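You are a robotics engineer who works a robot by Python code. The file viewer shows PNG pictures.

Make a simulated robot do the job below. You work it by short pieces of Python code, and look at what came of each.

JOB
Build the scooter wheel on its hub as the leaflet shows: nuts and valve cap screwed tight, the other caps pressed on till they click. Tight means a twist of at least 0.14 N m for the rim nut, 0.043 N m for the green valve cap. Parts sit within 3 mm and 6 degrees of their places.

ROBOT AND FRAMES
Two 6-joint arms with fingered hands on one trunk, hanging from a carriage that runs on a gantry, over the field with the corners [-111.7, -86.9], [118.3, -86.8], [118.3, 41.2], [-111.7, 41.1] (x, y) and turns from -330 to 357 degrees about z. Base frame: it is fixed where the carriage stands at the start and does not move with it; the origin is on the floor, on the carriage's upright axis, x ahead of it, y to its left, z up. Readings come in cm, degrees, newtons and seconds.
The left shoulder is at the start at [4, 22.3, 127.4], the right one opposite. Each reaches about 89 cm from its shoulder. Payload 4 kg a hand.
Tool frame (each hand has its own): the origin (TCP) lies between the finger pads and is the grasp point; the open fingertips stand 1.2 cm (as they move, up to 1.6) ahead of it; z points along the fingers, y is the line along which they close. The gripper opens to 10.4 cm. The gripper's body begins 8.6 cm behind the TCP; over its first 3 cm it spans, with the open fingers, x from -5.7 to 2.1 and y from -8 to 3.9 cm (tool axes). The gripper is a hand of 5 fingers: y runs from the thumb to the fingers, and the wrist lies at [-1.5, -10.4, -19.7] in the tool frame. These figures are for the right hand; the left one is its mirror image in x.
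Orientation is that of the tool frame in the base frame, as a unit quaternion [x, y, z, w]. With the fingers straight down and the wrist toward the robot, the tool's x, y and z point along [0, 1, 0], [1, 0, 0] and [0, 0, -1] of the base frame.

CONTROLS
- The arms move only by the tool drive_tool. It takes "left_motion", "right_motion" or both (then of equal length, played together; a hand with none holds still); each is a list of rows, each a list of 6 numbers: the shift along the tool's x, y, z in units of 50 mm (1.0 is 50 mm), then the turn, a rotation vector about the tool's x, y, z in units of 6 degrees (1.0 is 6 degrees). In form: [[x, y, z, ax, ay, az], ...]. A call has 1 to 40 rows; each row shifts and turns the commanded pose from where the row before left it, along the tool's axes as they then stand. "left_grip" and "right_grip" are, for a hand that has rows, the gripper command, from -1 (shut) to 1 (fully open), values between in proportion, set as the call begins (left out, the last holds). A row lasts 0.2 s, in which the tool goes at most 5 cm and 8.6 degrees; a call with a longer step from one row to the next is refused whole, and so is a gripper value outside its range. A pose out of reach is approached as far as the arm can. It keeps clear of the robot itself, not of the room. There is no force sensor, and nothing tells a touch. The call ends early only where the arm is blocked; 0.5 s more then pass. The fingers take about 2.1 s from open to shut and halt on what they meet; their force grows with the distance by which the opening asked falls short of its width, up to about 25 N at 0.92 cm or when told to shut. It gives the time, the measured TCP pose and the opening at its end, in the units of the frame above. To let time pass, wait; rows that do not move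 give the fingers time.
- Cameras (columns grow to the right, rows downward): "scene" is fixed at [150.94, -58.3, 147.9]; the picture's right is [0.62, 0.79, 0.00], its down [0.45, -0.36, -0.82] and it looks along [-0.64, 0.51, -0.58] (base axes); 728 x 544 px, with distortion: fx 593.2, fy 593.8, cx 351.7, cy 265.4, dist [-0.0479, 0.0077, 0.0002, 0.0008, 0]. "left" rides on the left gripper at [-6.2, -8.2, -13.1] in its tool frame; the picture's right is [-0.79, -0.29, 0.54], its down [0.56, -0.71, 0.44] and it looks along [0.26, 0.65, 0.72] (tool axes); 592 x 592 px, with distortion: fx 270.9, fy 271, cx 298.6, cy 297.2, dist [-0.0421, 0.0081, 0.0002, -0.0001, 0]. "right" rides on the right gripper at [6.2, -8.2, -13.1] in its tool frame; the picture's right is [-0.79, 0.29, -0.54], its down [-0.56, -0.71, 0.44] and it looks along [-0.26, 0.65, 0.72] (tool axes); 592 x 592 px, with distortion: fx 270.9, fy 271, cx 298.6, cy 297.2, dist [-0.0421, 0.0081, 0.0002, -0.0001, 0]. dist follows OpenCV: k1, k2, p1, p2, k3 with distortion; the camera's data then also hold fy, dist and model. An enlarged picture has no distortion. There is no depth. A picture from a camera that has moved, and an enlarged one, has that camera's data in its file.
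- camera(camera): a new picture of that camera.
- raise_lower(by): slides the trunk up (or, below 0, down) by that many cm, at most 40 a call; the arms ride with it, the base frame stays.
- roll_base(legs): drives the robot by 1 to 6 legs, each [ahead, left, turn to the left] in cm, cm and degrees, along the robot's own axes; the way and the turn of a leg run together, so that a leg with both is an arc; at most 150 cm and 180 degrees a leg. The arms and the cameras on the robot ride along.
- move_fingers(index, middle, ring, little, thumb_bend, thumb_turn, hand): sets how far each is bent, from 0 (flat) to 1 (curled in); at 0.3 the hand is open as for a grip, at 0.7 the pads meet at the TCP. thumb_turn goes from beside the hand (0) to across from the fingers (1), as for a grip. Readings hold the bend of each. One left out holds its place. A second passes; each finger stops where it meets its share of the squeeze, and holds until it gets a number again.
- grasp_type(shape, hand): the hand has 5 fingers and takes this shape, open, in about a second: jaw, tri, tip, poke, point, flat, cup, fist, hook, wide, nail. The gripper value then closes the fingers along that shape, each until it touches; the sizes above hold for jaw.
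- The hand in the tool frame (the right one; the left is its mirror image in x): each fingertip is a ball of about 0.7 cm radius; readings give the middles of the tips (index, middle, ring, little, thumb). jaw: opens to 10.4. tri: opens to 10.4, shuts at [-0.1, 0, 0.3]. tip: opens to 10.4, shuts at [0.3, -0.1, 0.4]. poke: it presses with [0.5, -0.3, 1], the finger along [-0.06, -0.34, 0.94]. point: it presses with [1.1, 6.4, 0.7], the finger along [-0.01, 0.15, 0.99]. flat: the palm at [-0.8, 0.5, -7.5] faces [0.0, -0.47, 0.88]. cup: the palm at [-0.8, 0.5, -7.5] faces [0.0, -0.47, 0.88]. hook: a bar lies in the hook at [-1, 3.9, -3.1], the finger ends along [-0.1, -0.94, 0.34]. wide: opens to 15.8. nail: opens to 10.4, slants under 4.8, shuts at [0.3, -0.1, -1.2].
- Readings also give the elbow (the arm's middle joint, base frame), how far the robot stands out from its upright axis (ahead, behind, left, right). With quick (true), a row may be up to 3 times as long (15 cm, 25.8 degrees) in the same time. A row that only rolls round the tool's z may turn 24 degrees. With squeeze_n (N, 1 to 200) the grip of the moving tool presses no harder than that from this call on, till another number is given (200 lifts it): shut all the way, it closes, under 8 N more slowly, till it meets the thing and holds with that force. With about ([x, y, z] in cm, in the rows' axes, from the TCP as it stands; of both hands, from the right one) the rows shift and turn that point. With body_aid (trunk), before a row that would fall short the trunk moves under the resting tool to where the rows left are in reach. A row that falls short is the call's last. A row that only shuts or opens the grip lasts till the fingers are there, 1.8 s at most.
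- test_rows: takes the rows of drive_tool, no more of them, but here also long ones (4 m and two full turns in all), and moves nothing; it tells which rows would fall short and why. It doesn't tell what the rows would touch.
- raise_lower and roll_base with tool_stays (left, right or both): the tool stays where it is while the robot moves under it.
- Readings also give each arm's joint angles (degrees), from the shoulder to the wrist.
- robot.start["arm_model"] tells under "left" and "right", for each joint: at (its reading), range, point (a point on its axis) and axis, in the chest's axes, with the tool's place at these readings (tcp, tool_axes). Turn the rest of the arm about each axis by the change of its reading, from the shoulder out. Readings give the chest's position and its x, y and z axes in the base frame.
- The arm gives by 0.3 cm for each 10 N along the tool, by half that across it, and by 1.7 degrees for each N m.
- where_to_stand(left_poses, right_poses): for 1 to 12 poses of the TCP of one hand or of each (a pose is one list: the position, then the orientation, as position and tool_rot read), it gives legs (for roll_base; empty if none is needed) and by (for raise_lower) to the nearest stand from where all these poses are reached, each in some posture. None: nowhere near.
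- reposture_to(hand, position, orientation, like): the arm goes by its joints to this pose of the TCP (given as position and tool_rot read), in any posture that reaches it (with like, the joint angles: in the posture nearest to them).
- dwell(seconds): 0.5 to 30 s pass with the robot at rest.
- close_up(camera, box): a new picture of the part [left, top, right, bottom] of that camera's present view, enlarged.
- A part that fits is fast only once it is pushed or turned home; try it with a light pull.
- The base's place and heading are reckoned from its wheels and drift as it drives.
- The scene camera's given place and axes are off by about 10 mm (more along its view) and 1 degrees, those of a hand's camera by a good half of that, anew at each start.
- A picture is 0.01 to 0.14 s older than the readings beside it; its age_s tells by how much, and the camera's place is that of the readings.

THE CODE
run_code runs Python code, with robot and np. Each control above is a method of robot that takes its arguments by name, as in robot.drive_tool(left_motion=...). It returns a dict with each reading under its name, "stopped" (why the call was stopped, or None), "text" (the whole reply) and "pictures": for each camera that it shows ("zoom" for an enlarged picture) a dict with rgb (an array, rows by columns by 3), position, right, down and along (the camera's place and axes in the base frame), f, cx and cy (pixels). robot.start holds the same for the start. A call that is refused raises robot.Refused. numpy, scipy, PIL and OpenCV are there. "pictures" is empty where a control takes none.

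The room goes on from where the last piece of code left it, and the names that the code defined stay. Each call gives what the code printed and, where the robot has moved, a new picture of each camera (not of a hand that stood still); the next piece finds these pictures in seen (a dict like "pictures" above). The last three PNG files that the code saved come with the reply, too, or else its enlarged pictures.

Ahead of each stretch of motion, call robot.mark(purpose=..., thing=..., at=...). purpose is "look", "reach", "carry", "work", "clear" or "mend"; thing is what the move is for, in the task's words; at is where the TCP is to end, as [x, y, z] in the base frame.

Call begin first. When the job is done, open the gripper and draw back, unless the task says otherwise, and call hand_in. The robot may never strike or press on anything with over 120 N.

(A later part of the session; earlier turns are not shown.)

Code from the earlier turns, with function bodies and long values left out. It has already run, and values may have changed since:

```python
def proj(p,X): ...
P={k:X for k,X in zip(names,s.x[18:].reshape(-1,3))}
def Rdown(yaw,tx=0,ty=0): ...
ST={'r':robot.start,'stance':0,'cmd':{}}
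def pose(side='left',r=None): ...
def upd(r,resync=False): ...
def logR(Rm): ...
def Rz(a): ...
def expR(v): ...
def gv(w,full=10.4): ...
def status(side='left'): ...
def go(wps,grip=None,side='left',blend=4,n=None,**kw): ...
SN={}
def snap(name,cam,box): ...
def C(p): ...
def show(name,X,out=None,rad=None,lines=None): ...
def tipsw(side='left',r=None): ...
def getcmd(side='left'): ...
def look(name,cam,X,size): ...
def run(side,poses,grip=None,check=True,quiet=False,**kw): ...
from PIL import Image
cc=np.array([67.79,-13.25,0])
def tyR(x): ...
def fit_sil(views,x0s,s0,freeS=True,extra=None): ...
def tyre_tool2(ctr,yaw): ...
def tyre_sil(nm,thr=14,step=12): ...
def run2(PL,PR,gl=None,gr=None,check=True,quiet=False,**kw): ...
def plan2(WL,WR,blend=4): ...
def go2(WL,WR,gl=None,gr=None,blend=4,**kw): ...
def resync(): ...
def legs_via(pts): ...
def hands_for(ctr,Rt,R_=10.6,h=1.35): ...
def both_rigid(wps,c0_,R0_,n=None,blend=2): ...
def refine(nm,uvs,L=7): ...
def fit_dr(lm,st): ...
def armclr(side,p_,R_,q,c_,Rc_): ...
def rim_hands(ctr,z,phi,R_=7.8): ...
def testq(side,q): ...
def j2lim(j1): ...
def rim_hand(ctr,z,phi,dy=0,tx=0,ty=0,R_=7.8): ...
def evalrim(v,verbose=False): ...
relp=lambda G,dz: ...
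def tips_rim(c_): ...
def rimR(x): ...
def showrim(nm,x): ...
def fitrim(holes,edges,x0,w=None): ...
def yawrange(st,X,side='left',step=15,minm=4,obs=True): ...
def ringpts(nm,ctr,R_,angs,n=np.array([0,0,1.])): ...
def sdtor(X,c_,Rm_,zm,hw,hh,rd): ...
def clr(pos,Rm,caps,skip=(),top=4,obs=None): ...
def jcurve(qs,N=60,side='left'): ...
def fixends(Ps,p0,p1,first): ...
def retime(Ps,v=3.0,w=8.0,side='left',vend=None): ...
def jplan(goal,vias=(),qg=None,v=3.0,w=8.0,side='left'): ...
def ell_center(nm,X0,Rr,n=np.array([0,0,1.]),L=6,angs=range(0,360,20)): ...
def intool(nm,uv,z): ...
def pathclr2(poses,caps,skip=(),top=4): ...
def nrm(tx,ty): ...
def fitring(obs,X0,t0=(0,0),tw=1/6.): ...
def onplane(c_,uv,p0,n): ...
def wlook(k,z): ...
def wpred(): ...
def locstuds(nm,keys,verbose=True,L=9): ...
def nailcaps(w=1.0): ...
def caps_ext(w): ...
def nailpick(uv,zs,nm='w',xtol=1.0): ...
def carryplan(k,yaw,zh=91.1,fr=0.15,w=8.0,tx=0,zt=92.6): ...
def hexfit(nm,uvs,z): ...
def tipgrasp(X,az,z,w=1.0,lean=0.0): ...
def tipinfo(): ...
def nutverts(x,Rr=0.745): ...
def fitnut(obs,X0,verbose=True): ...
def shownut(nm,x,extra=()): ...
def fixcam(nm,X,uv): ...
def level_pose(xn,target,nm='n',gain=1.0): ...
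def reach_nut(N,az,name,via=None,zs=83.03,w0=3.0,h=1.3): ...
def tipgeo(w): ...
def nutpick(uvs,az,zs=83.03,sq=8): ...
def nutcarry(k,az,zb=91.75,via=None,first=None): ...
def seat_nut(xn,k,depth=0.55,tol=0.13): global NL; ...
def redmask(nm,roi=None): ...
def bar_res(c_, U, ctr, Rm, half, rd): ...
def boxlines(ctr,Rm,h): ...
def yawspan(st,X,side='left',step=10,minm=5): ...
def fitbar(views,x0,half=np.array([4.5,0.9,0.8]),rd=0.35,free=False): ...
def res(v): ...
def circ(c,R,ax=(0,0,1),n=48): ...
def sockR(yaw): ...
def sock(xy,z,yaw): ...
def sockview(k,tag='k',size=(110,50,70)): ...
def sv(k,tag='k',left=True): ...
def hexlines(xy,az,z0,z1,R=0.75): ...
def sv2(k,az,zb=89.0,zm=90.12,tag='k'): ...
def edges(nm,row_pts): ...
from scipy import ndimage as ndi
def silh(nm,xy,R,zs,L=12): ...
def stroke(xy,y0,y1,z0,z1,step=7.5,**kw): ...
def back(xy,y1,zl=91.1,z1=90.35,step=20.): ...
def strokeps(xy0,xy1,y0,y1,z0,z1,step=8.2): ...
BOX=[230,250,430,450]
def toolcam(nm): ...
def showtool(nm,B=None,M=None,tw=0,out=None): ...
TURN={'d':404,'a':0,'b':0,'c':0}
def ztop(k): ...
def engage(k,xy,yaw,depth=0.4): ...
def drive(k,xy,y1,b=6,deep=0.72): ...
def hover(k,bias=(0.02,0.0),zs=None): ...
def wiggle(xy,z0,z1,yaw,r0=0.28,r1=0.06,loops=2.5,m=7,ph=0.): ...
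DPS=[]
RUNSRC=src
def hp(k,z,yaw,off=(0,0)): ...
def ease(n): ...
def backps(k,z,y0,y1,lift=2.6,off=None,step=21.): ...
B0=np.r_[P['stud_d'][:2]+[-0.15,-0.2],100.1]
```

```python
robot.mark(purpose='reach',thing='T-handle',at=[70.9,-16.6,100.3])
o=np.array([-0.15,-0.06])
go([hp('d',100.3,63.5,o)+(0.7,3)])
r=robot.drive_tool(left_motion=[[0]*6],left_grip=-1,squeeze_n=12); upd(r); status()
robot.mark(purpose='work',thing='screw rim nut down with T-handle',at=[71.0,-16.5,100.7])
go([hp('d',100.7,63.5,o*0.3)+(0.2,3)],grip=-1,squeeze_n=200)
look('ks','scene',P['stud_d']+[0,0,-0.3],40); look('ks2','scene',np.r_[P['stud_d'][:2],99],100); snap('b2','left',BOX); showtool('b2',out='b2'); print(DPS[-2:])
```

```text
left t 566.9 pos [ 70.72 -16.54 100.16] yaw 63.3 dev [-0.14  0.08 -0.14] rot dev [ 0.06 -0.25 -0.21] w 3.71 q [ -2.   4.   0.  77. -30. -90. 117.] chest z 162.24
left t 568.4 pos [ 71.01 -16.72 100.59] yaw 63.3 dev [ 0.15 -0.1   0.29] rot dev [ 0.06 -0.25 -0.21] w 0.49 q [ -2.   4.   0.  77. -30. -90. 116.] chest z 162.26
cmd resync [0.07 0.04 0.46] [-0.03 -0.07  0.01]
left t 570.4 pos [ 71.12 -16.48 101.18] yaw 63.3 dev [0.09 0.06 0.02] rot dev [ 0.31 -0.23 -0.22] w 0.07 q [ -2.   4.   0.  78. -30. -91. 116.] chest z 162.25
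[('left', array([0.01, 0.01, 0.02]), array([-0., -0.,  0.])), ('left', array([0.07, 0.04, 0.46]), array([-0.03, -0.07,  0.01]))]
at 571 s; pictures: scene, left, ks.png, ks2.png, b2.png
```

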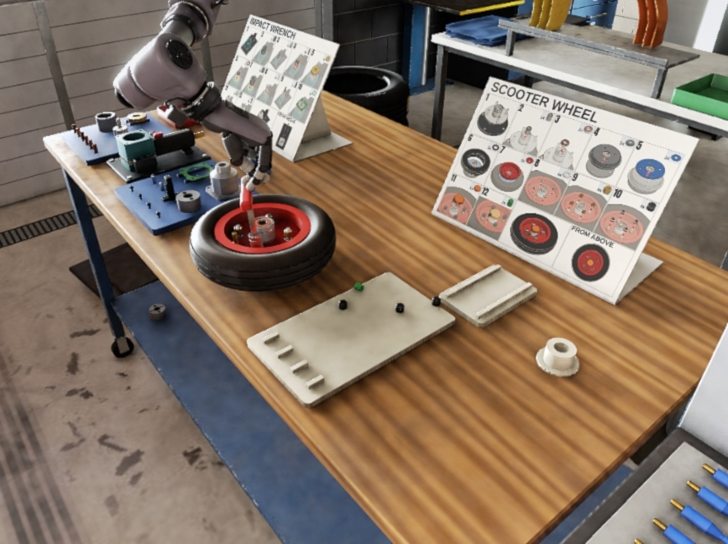

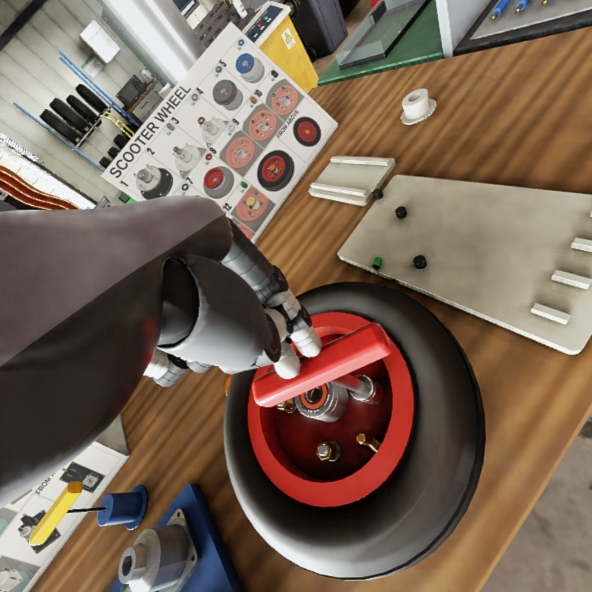

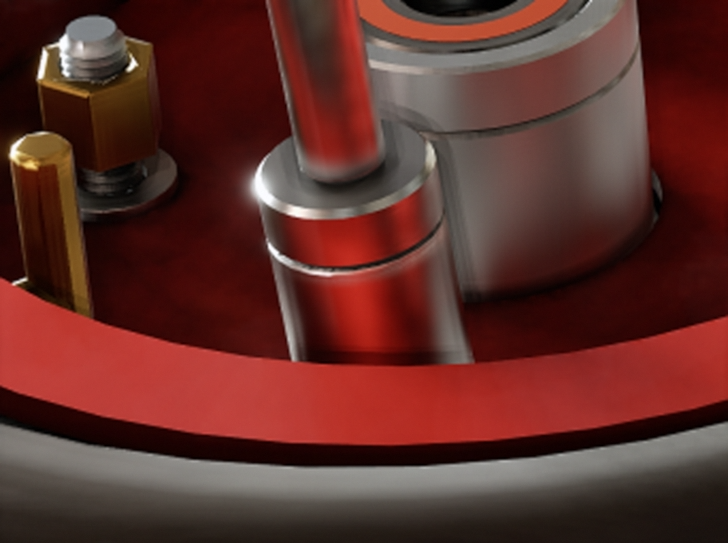

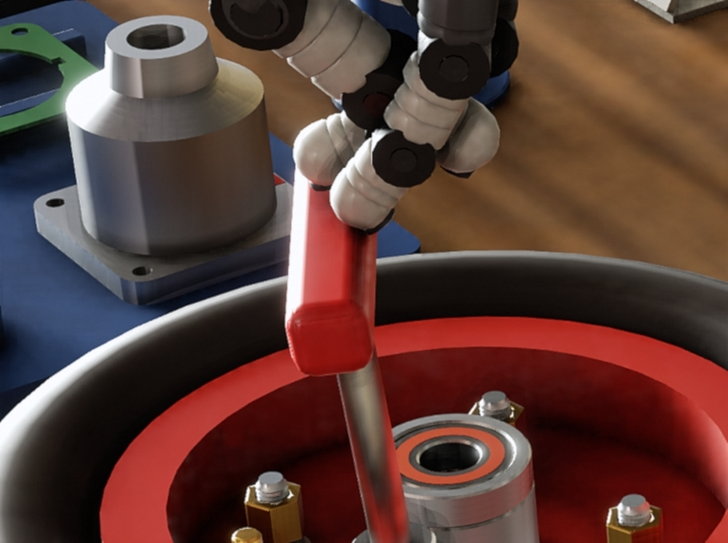

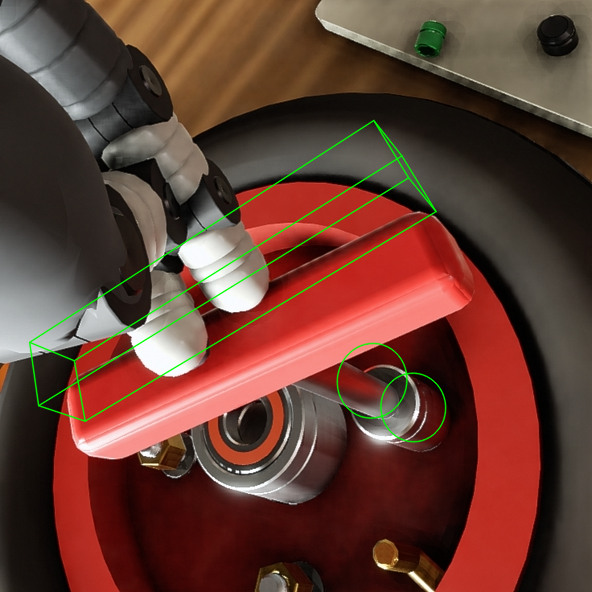

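```python
r=ST['r']; print(r['left_fingertips'],r['left_bend'],r['left_grip_width']); print(np.round(tipsw('left'),2))
look('kr2','right',np.r_[P['stud_d'][:2],98],110); look('kr','right',P['stud_d']+[0,0,-0.8],44); look('ks2','scene',np.r_[P['stud_d'][:2],100],130)
```

```text
[[-0.58, 0.89, 0.32], [1.03, 0.85, 0.62], [2.71, -0.53, -6.6], [4.35, -0.62, -7.11], [0.21, -1.29, 0.29]] [0.69, 0.67, 1.0, 1.0, 0.67, 1.0] 0.07
[[ 72.04 -15.94 100.87]
 [ 70.59 -15.25 100.56]
 [ 68.43 -15.77 107.77]
 [ 66.92 -15.11 108.27]
 [ 70.35 -17.54 100.88]]
at 571 s; pictures: kr2.png, kr.png, ks2.png
```

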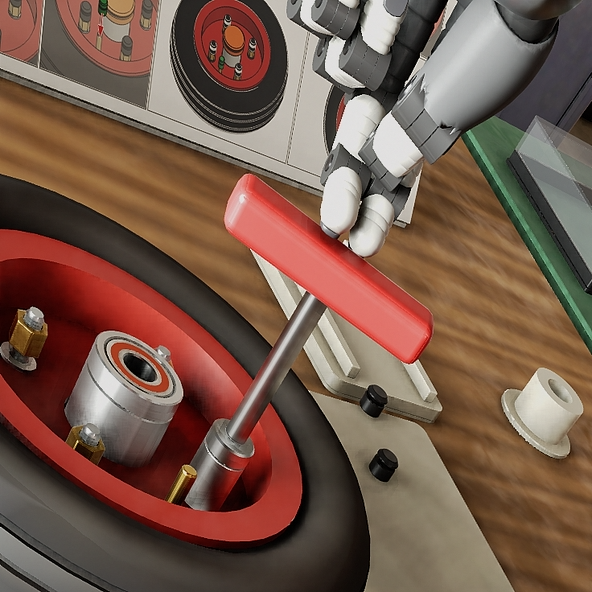

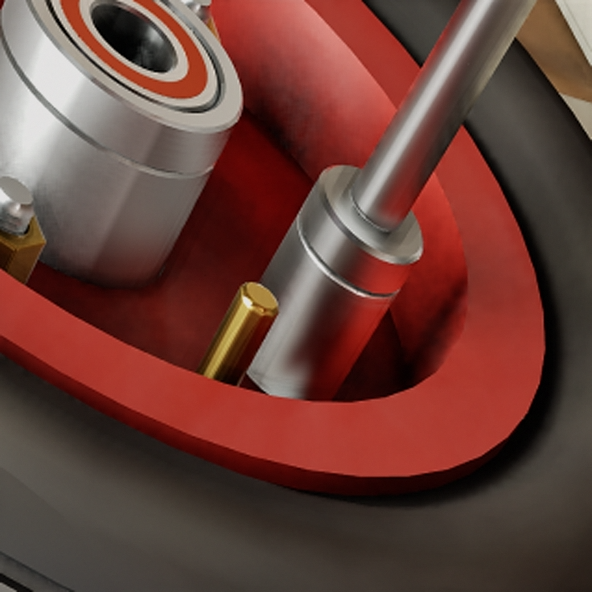

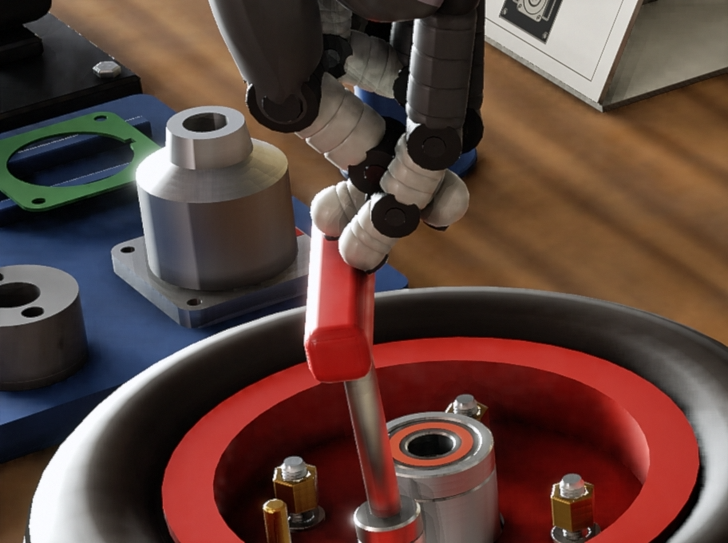

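```python
r=robot.camera(camera='left'); print(r['text'][:900])
```

```text
taken
at 571 s; pictures: none, as the robot has not moved
```

```python
robot.mark(purpose='mend',thing='grip on the T-handle',at=[70.9,-16.6,102.6])
go([hp('d',102.6,62,np.array([-0.1,-0.05]))+(0.35,3)],grip=gv(4.4))
r=ST['r']; print(r['left_fingertips'],r['left_bend'],r['left_grip_width'])
look('ks2','scene',np.r_[P['stud_d'][:2],99],100); look('kr2','right',np.r_[P['stud_d'][:2],97],100); snap('b2','left',BOX)
```

```text
cmd resync [-0.09  0.02 -0.49] [ 0.05  0.08 -0.  ]
left t 573.1 pos [ 70.9  -16.61 102.12] yaw 61.9 dev [ 0.08 -0.02  0.01] rot dev [-0.02  0.03 -0.13] w 4.26 q [ -3.   4.   0.  81. -30. -92. 114.] chest z 162.24
[[-0.82, 2.9, 0.38], [0.92, 2.87, 0.43], [2.6, -0.73, -5.5], [4.13, -1.02, -6.21], [-0.01, -2.95, 0.28]] [0.53, 0.53, 0.95, 0.96, 0.54, 1.0] 4.26
at 573 s; pictures: scene, left, ks2.png, kr2.png, b2.png
```

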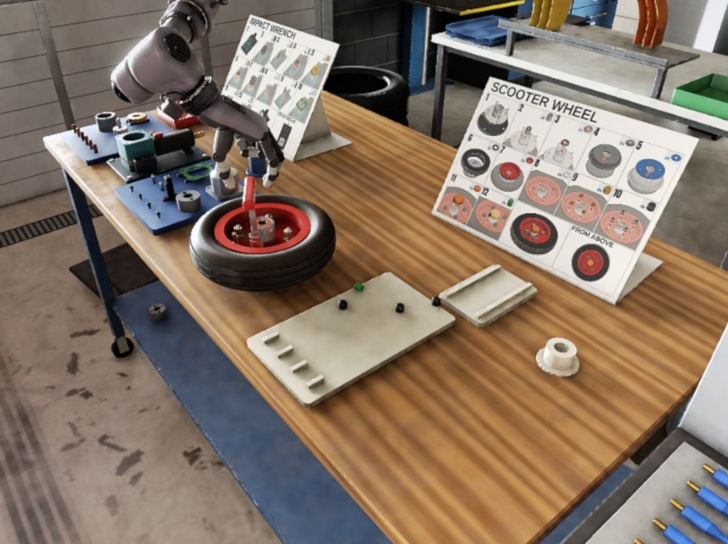

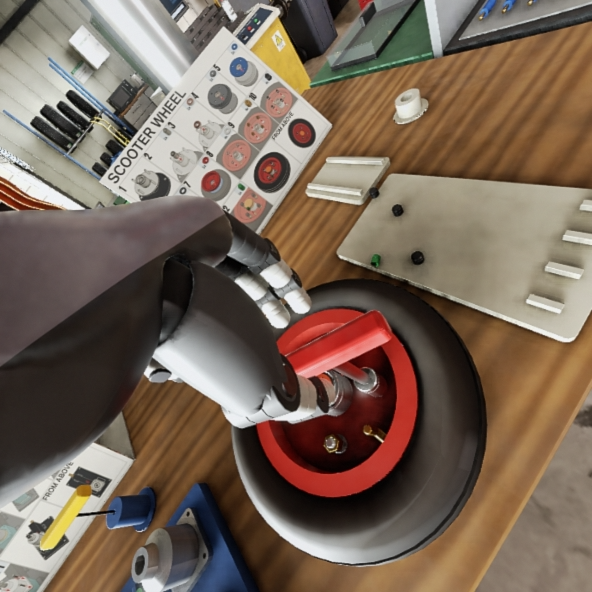

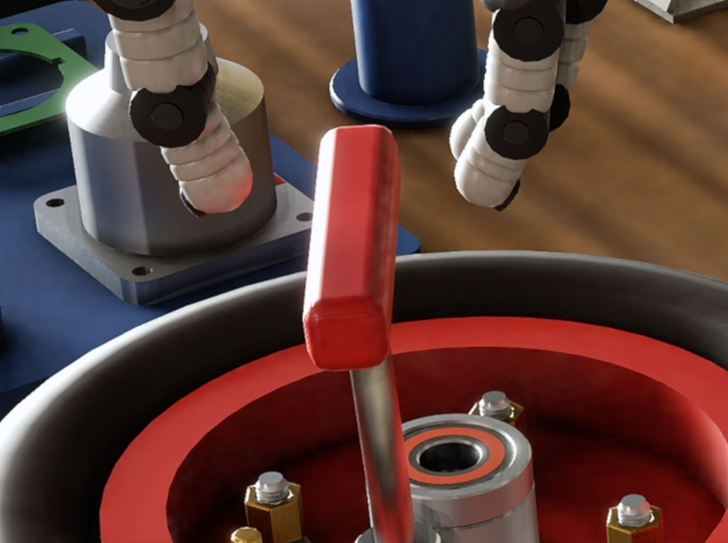

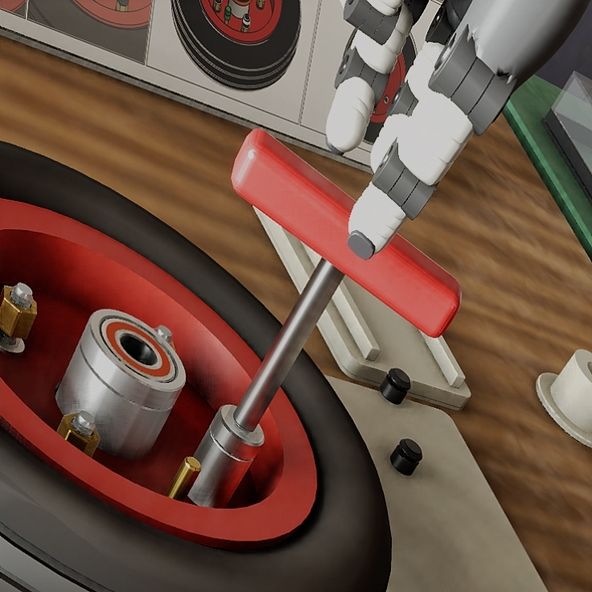

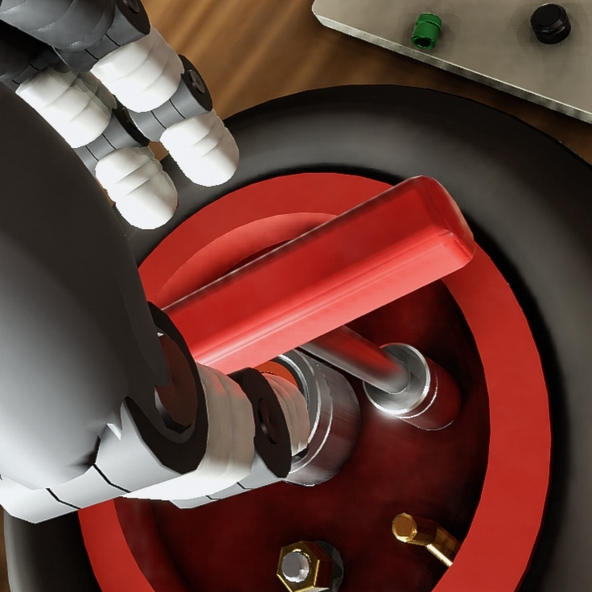

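```python
locstuds('b2',['stud_a','valve'],L=9,verbose=False)
look('kr3','right',np.r_[cc[:2],90.5],70); locstuds('kr3',['stud_a','stud_b','valve'],L=12,verbose=False)
Us=np.array([(321,140),(316,200),(310,260),(305,320),(308,355),(325,369),(350,371),(375,366),(389,345),(392,290),(396,230),(399,170),(396,138),(380,126),(358,125),(335,128)],float)
Ur=np.array([(252,130),(241,150),(232,180),(240,196),(290,232),(340,266),(390,302),(432,335),(447,327),(461,297),(456,282),(420,250),(340,187),(300,157),(263,130)],float)
Ul=np.array([(180,298),(250,262),(320,226),(390,188),(420,177),(441,186),(462,218),(474,245),(468,264),(420,290),(350,322),(280,356)],float)
V=[('ks2',refine('ks2',Us,4)),('kr2',refine('kr2',Ur,4)),('b2',refine('b2',Ul,4))]
x0=np.r_[P['stud_d'][:2],100.05,0,0,145]
xb=fitbar(V,x0,half=np.array([4.5,0.85,0.85])); xf=fitbar(V,xb,half=np.array([4.5,0.85,0.85]),free=True)
Rb=expR(np.radians([xf[3],xf[4],0]))@Rz(xf[5])
for n in ['ks2','kr2','b2']: show(n,[xf[:3]],out=n+'o',lines=boxlines(xf[:3],Rb,xf[6:9]))
```

```text
loc [ 0.01 -0.04 -0.   -0.01  0.   -0.02] res px [-1.2 -0.7  1.5  0.7]
loc [-0.04  0.06 -0.01 -0.01  0.05  0.16] res px [-0.3 -0.8  0.9  1.4 -1.  -0.7]
bar [ 70.92 -16.81  99.97   2.92  -1.64 147.45] 0.026
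bar [ 70.93 -16.81  99.97   2.24  -0.78 147.52   4.43   0.87   0.84] 0.024
at 573 s; pictures: ks2o.png, kr2o.png, b2o.png
```

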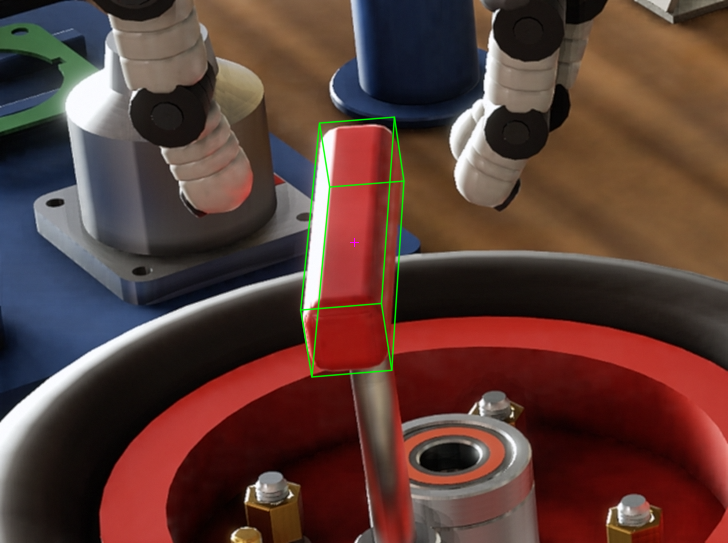

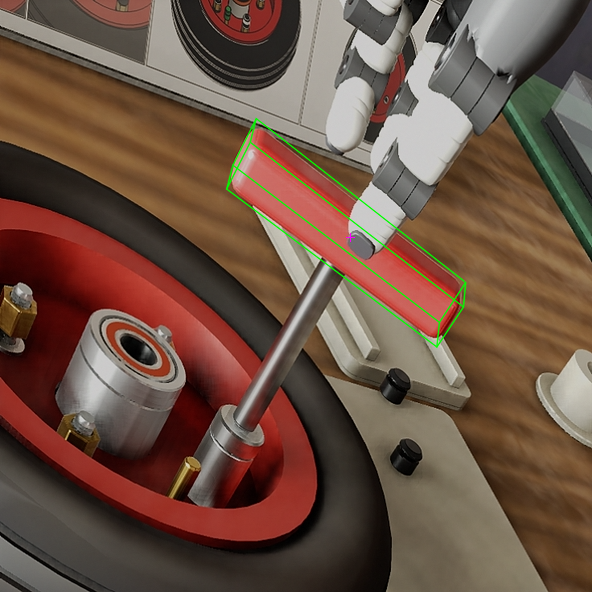

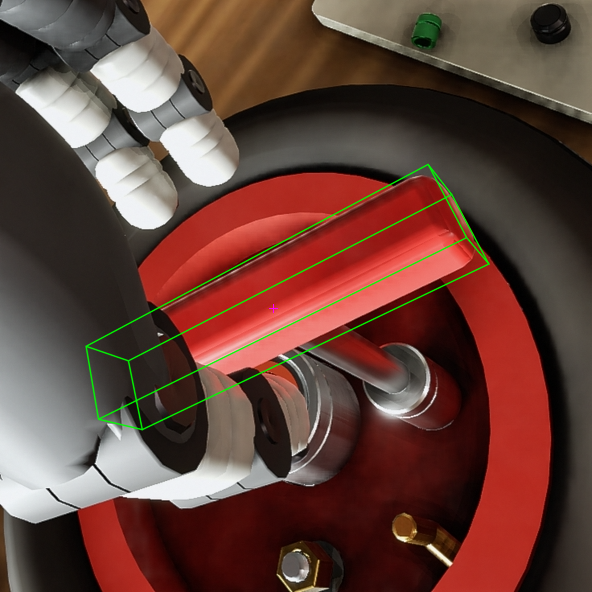

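```python
src=RUNSRC.replace("if np.linalg.norm(dp)>0.35 or np.linalg.norm(dr)>0.4: print('cmd resync',dp,dr);ST['cmd'][side]=g","if np.linalg.norm(dp)>0.35 or np.linalg.norm(dr)>0.4: print('cmd resync',dp,dr);ST['cmd'][side]=g")
robot.mark(purpose='mend',thing='grip on the T-handle',at=[70.9,-16.8,100.1])
o=xf[:2]-P['stud_d'][:2]+[0.03,0.1]
go([hp('d',100.15,57.5,o)+(0.6,3)],grip=gv(2.6))
r=robot.drive_tool(left_motion=[[0]*6]*3,left_grip=gv(1.3)); upd(r); status(); print(r['left_fingertips'],r['left_bend'])
look('ks2','scene',np.r_[P['stud_d'][:2],99],100); look('kr2','right',np.r_[P['stud_d'][:2],97],100); snap('b2','left',BOX); showtool('b2',out='b2')
```

```text
left t 574.3 pos [ 71.1  -16.74 100.09] yaw 57.6 dev [ 0.15  0.04 -0.06] rot dev [-0.01  0.36  0.09] w 2.54 q [ -4.   4.   0.  78. -31. -87. 112.] chest z 162.24
left t 575.8 pos [ 71.11 -16.75 100.09] yaw 57.6 dev [ 0.16  0.03 -0.06] rot dev [-0.05  0.25  0.09] w 1.65 q [ -4.   4.   0.  78. -31. -87. 112.] chest z 162.24
[[-0.76, 1.49, 0.26], [1.04, 1.46, 0.19], [2.61, -0.69, -6.3], [4.23, -0.91, -6.8], [-0.02, -1.46, 0.23]] [0.65, 0.65, 1.0, 1.0, 0.64, 1.0]
at 576 s; pictures: scene, left, ks2.png, kr2.png, b2.png
```

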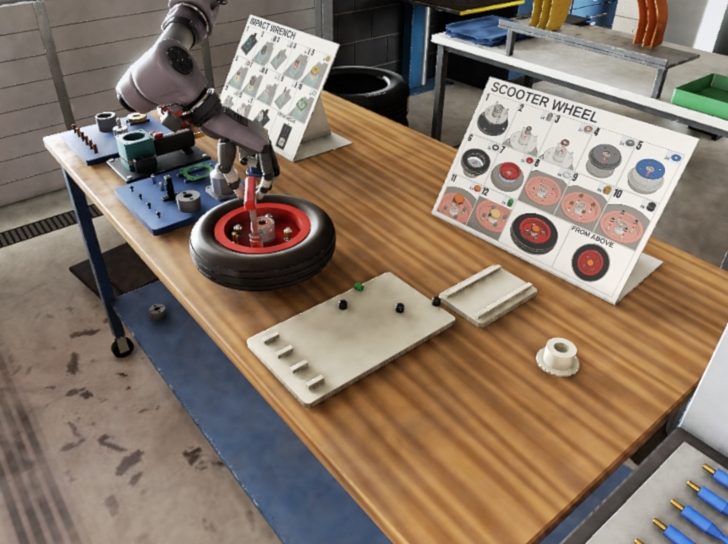

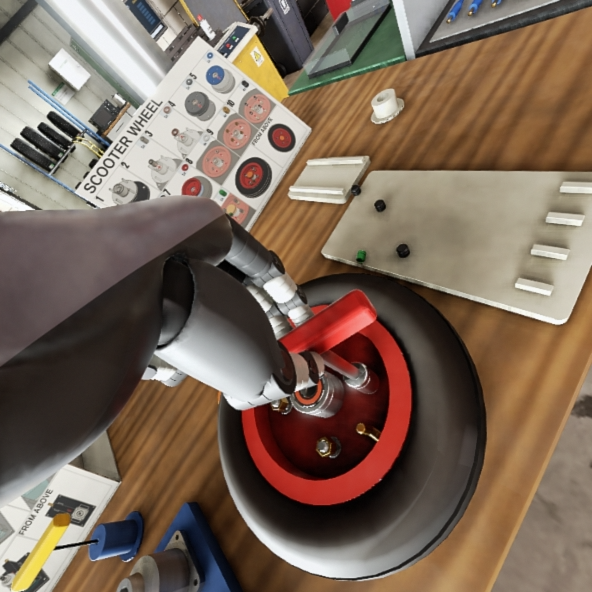

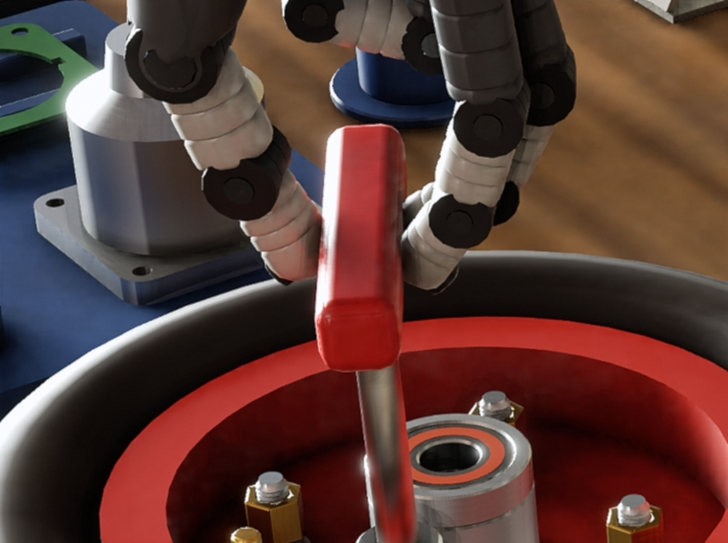

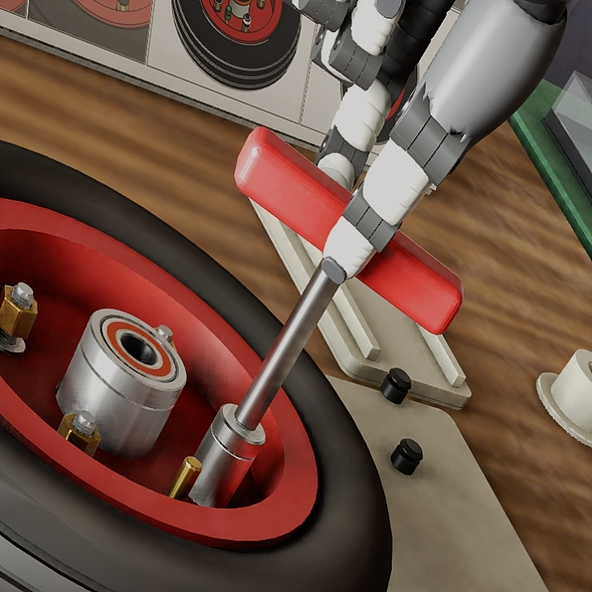

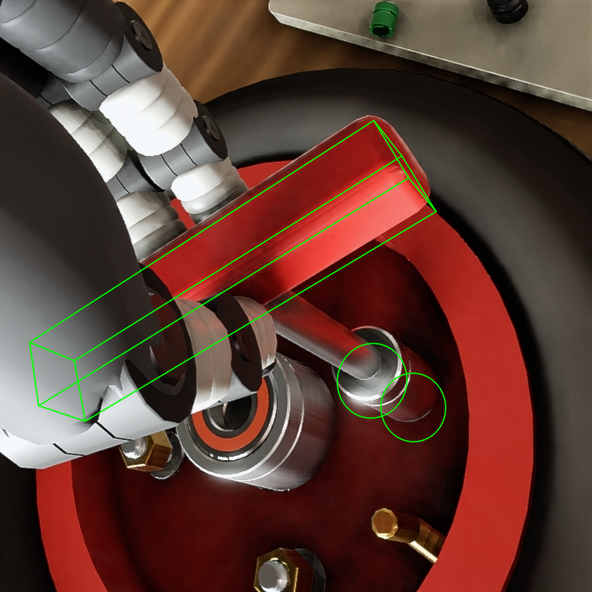

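```python
robot.mark(purpose='work',thing='screw rim nut down with T-handle',at=[71.0,-16.5,100.5])
OFFK=np.array([0.0,0.0])
def turnps(k,z,y0,y1,o0=None,z0=None,step=10.):
    o0=OFFK if o0 is None else o0; z0=z if z0 is None else z0
    ps=[hp(k,z,y0,OFFK)] if (abs(z-z0)>0.05 or np.linalg.norm(o0-OFFK)>0.02) else []
    n=max(2,int(np.ceil((y0-y1)/step))+1)
    return ps+[hp(k,z,y0+(y1-y0)*s,OFFK) for s in ease(n)]
run('left',turnps('d',100.5,57.5,-120,o0=o,z0=100.15)); TURN['d']+=180
print(ST['r']['left_fingertips'],DPS[-1])
look('ks','scene',P['stud_d']+[0,0,-0.3],40); look('ks2','scene',np.r_[P['stud_d'][:2],99],100); snap('b2','left',BOX); showtool('b2',out='b2')
```

```text
left t 580.3 pos [ 70.8  -16.45 100.47] yaw -120.3 dev [-0.11  0.08 -0.03] rot dev [-0.31 -0.27 -0.27] w 1.41 q [ -8.  35.   0.  83.  74. -69. -87.] chest z 162.24
[[-0.75, 1.55, 0.36], [1.04, 1.36, 0.44], [2.64, -0.6, -6.13], [4.24, -0.79, -6.76], [-0.01, -1.51, 0.31]] ('left', array([ 0.01, -0.  ,  0.  ]), array([0.01, 0.01, 0.04]))
at 580 s; pictures: scene, left, ks.png, ks2.png, b2.png
```

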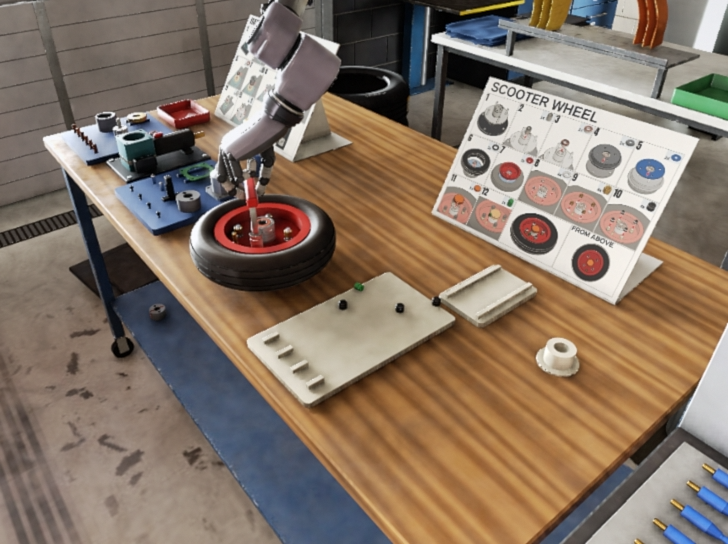

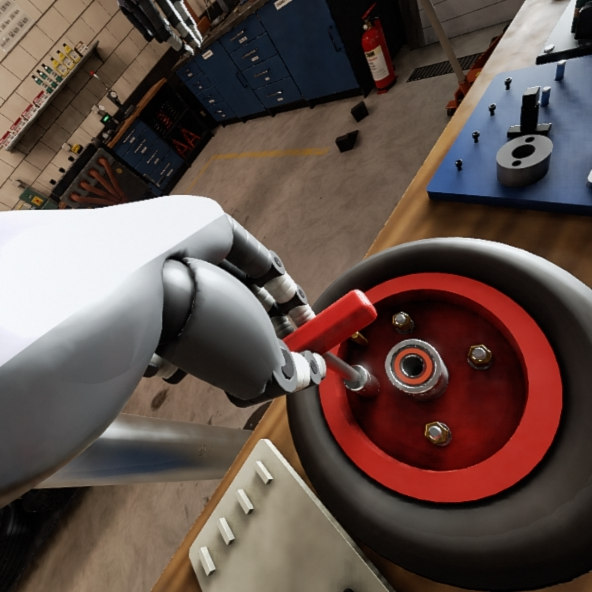

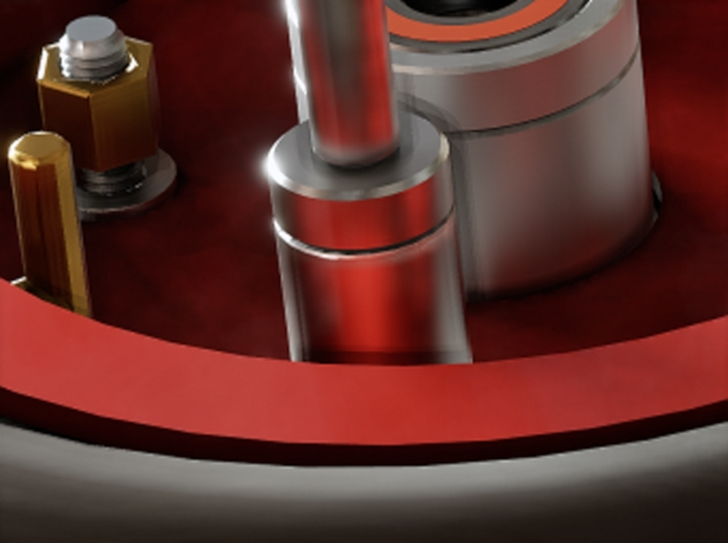

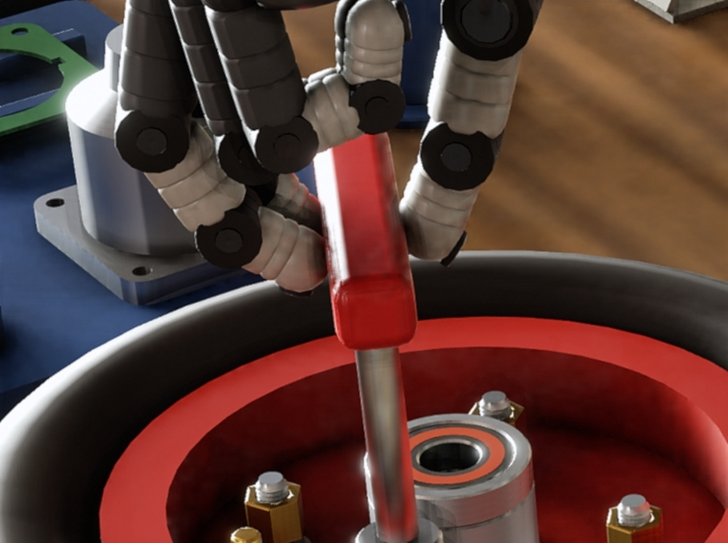

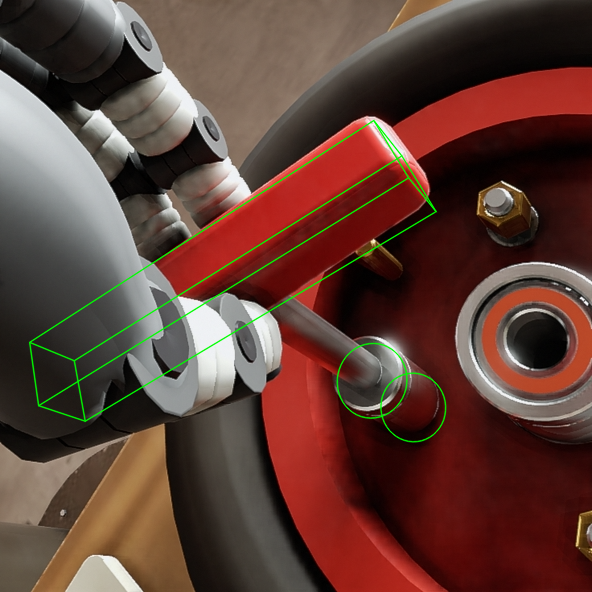

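```python
def regrip(k,y0=-120,y1=62,zc=100.5,zg=100.2,w=1.25):
    c=ST['cmd']['left']; lift=2.45
    ps=[c,c]+[hp(k,zc+(zg+lift-zc)*s,y0,OFFK) for s in (0.35,0.85)]+[hp(k,zg+lift,y0+6,OFFK)]
    n=int(np.ceil((y1-y0-12)/21.))+1
    ps+=[hp(k,zg+lift,y0+6+(y1-y0-12)*s,OFFK) for s in ease(n)]
    ps+=[hp(k,zg+lift*0.9,y1,OFFK)]+[hp(k,zg+lift*s,y1,OFFK) for s in (0.5,0.15,0)]
    run('left',ps,grip=gv(3.6),quiet=True)
    r=robot.drive_tool(left_motion=[[0]*6],left_grip=gv(w)); upd(r)
    dz=pose('left')[0][2]-ST['cmd']['left'][0][2]; ww=r['left_grip_width']; print('regrip w %.2f dz %.2f'%(ww,dz)); ST['yaw']=y1
    return 1.25<ww<1.95 and abs(dz)<0.3
def turn(k,y1,z=100.5,step=10.,**kw):
    z0=ST['cmd']['left'][0][2]
    run('left',turnps(k,z,ST['yaw'],y1,z0=z0,step=step),quiet=True,**kw); TURN[k]+=ST['yaw']-y1; ST['yaw']=y1
    p_,Rm=pose('left'); c=ST['cmd']['left']; print(k,'turned',round(TURN[k]),'w',ST['r']['left_grip_width'],'dev',(p_-c[0]).round(2),'rot dev',np.degrees(logR(Rm@c[1].T)).round(2))
def twist(nm='b2',show_=True):
    """the bar's turn in the hand, from its long edges and end in the left camera"""
    snap(nm,'left',BOX); c=toolcam(nm); im=np.sqrt(SN[nm]['rgb'].astype(float))
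    G=np.stack([np.stack([ndi.gaussian_filter(im[...,k],1.3,order=o) for k in range(3)],-1) for o in ((0,1),(1,0))],-1)
    best=[]
    for tw in np.arange(-30,12,1.0):
        x=Rz(tw)@np.array([1.,0,0]); y=Rz(tw)@np.array([0,1.,0]); sc=[]
        for sy,sz in ((1,-1),(-1,1)):
            row=[]
            for dy in np.arange(-0.5,0.51,0.02):
                L=proj(c,np.array([np.array([0.05,dy,0.2])+y*sy*.76+np.array([0,0,sz*.74])-x*t for t in np.linspace(1.5,3.8,24)]))
                d=L[-1]-L[0]; nn=np.array([-d[1],d[0]])/np.linalg.norm(d)
                g=np.array([[ndi.map_coordinates(G[...,k,j],L[:,::-1].T,order=1) for j in range(2)] for k in range(3)])
                row.append(np.sqrt(np.linalg.norm(g[:,0]*nn[0]+g[:,1]*nn[1],axis=0)).mean())
            sc.append(np.array(row))
        s=sc[0]+ndi.maximum_filter1d(sc[1],9); best.append((s.max(),tw,np.arange(-0.5,0.51,0.02)[s.argmax()]))
    b=max(best); print('twist %.0f dy %.2f score %.2f'%(b[1],b[2],b[0]))
    if show_: showtool(nm,B=np.array([0.05,b[2],0.2]),M=np.array([0.05,0,11.7]),tw=b[1],out=nm)
    return b[1]
twist('b1')
for i in range(2):
    if not regrip('d'): break
    TURN['d']-=2; turn('d',-120)
twist('b2'); look('ks2','scene',np.r_[P['stud_d'][:2],96],130)
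```

```text
twist -2 dy -0.08 score 2.99
regrip w 1.56 dz -0.20
d turned 973 w 1.4 dev [ 0.08 -0.04 -0.06] rot dev [-0.39 -0.13 -0.13]
regrip w 1.51 dz -0.01
d turned 1153 w 1.35 dev [ 0.09 -0.02 -0.12] rot dev [-0.19  0.17 -0.02]
twist -2 dy -0.12 score 3.10
at 603 s; pictures: scene, b1.png, b2.png, ks2.png
```

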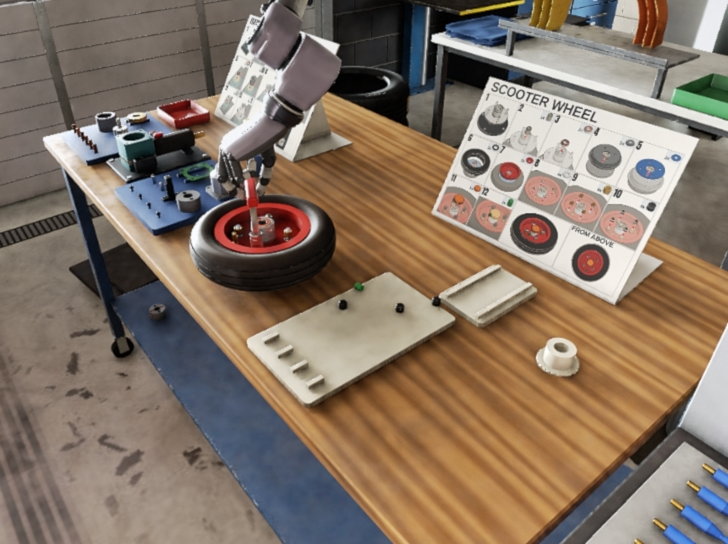

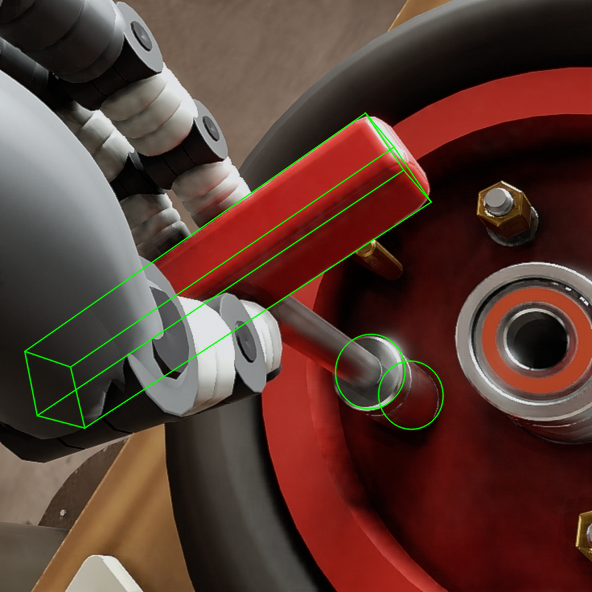

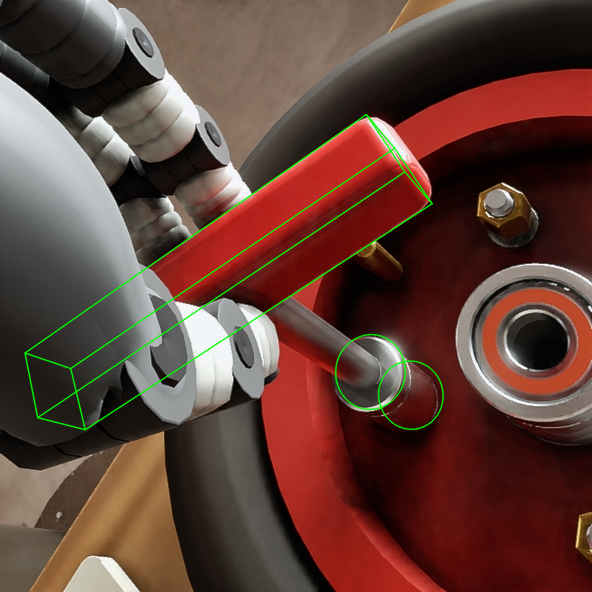

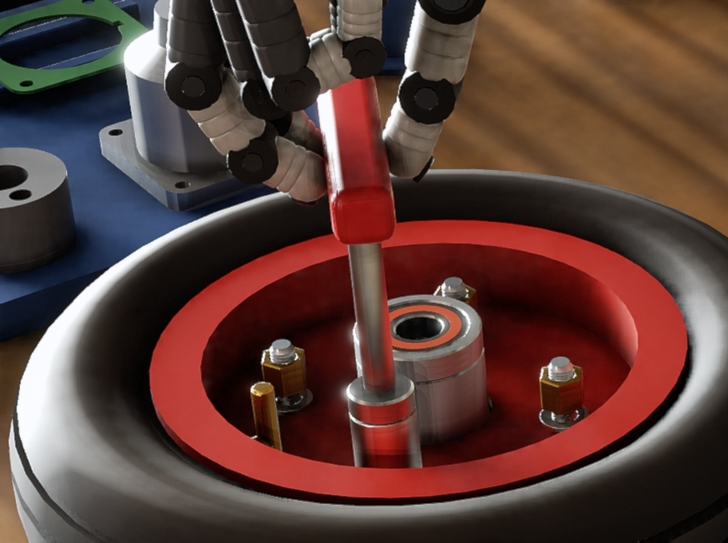

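```python
def until_snug(k,steps,lim=-7):
    for y in steps:
        turn(k,y); t=twist('b2')
        if t<=lim: return True
    return False
if regrip('d'):
    TURN['d']-=2
    snug=until_snug('d',[0,-60,-120])
    print(snug)
look('ks2','scene',np.r_[P['stud_d'][:2],96],130)
```

```text
regrip w 1.53 dz -0.06
d turned 1213 w 1.53 dev [ 0.08 -0.01 -0.04] rot dev [ 0.16 -0.16  0.  ]
twist -2 dy -0.04 score 3.08
d turned 1273 w 1.32 dev [-0.03  0.11 -0.18] rot dev [-0.11 -0.03  0.13]
twist -3 dy -0.22 score 2.57
d turned 1333 w 1.36 dev [ 0.09  0.03 -0.06] rot dev [-0.28 -0.16 -0.16]
twist -3 dy -0.16 score 3.04
False
at 616 s; pictures: scene, b2.png, ks2.png
```

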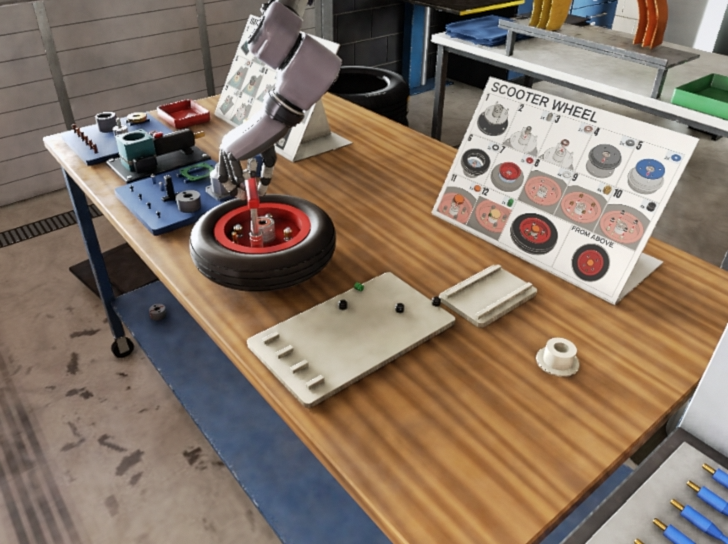

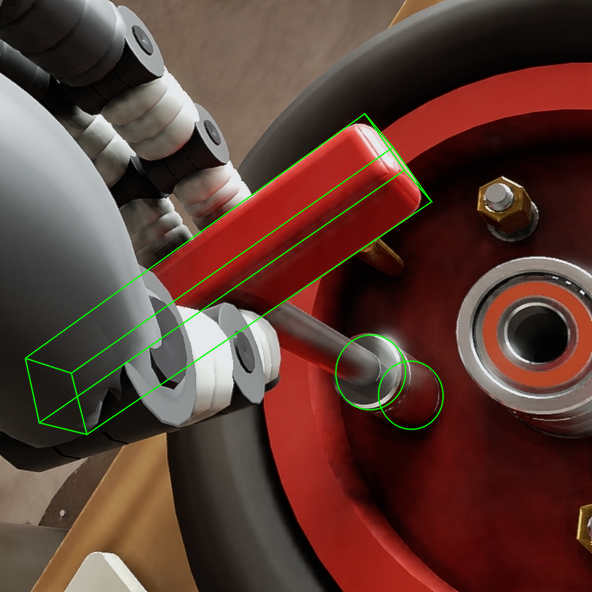

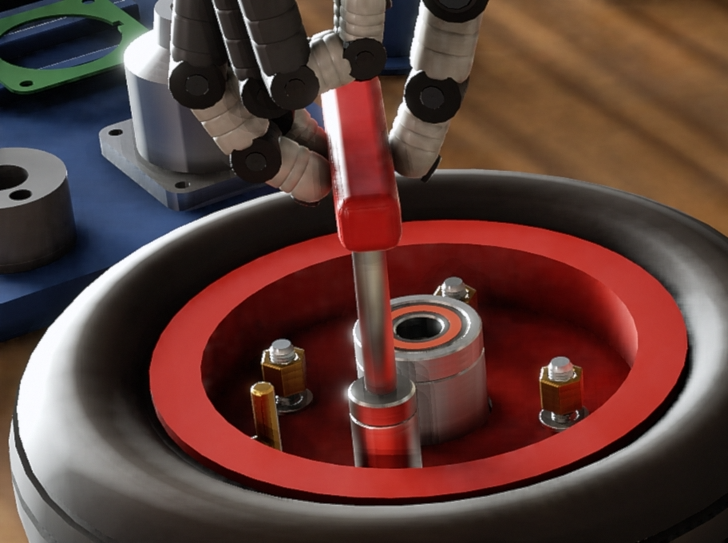

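```python
if regrip('d'):
    TURN['d']-=2
    snug=until_snug('d',[15,-30,-75,-120])
    print(snug)
look('ks2','scene',np.r_[P['stud_d'][:2],96],130)
```

```text
regrip w 1.47 dz -0.10
d turned 1378 w 1.42 dev [ 0.14  0.1  -0.02] rot dev [-0.05 -0.25 -0.3 ]
twist -3 dy -0.04 score 3.14
d turned 1423 w 1.45 dev [ 0.09  0.04 -0.08] rot dev [ 0.21 -0.14 -0.16]
twist -11 dy -0.22 score 3.41
True
at 626 s; pictures: scene, left, b2.png, ks2.png
```

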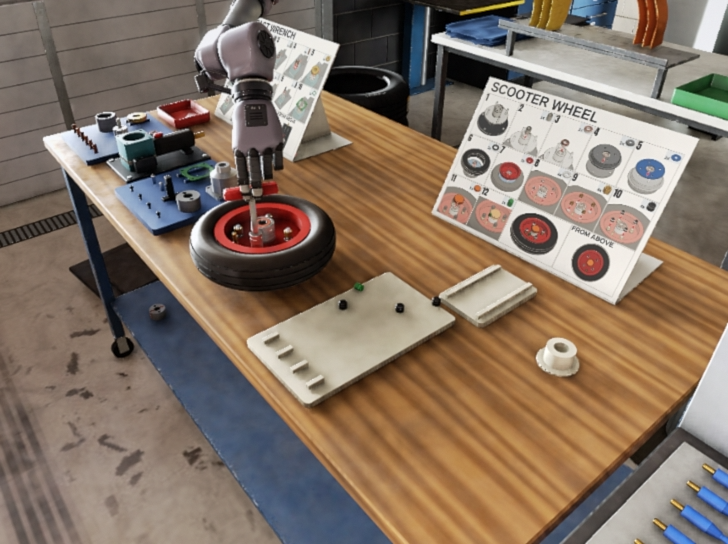

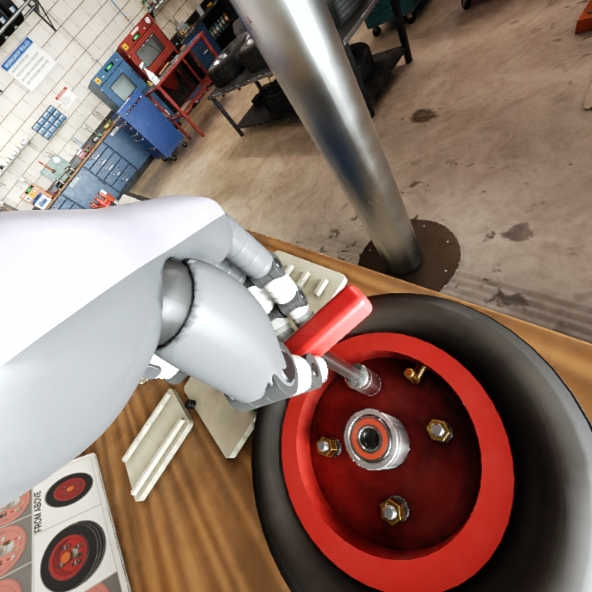

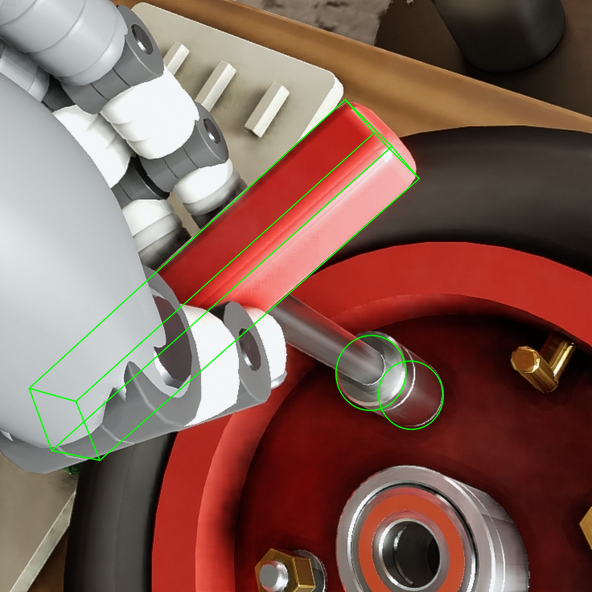

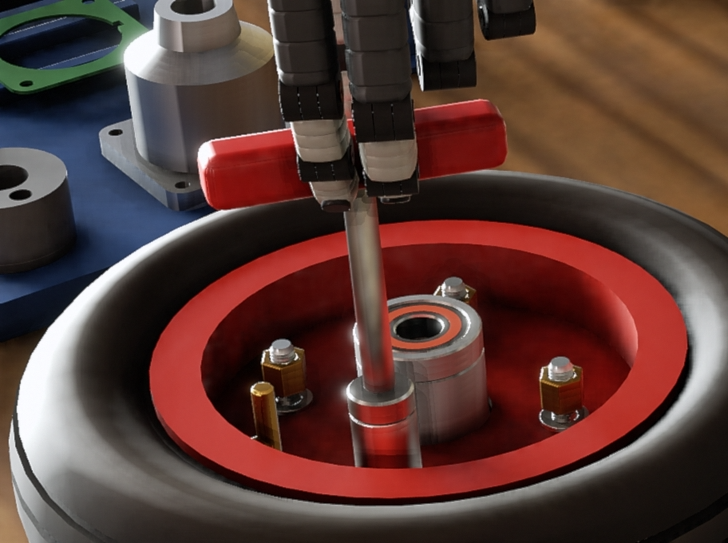

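```python
robot.mark(purpose='work',thing='tighten rim nut with T-handle',at=[71.0,-16.5,100.5])
r=robot.drive_tool(left_motion=[[0]*6],left_grip=gv(0.8)); upd(r); status(); t=twist('b0'); print('bar yaw',ST['yaw']-t)
turn('d',-42,step=5); t=twist('b1'); print('bar yaw',ST['yaw']-t, ST['r']['left_fingertips'])
look('ks2','scene',np.r_[P['stud_d'][:2],96],130)
```

```text
left t 626.8 pos [ 71.04 -16.55 100.4 ] yaw -29.9 dev [ 0.09  0.04 -0.1 ] rot dev [ 0.06 -0.1   0.1 ] w 1.25 q [-24.  18.   0.  95.  -4. -38.  34.] chest z 162.24
twist -9 dy -0.12 score 3.49
bar yaw -21.0
d turned 1435 w 1.27 dev [ 0.15  0.06 -0.09] rot dev [-0.21 -0.09  0.05]
twist -10 dy -0.20 score 3.10
bar yaw -32.0 [[-0.74, 1.4, 0.39], [0.96, 1.17, 0.4], [2.69, -0.48, -6.48], [4.21, -0.64, -7.04], [0.05, -1.51, 0.28]]
at 628 s; pictures: scene, left, b0.png, b1.png, ks2.png
```

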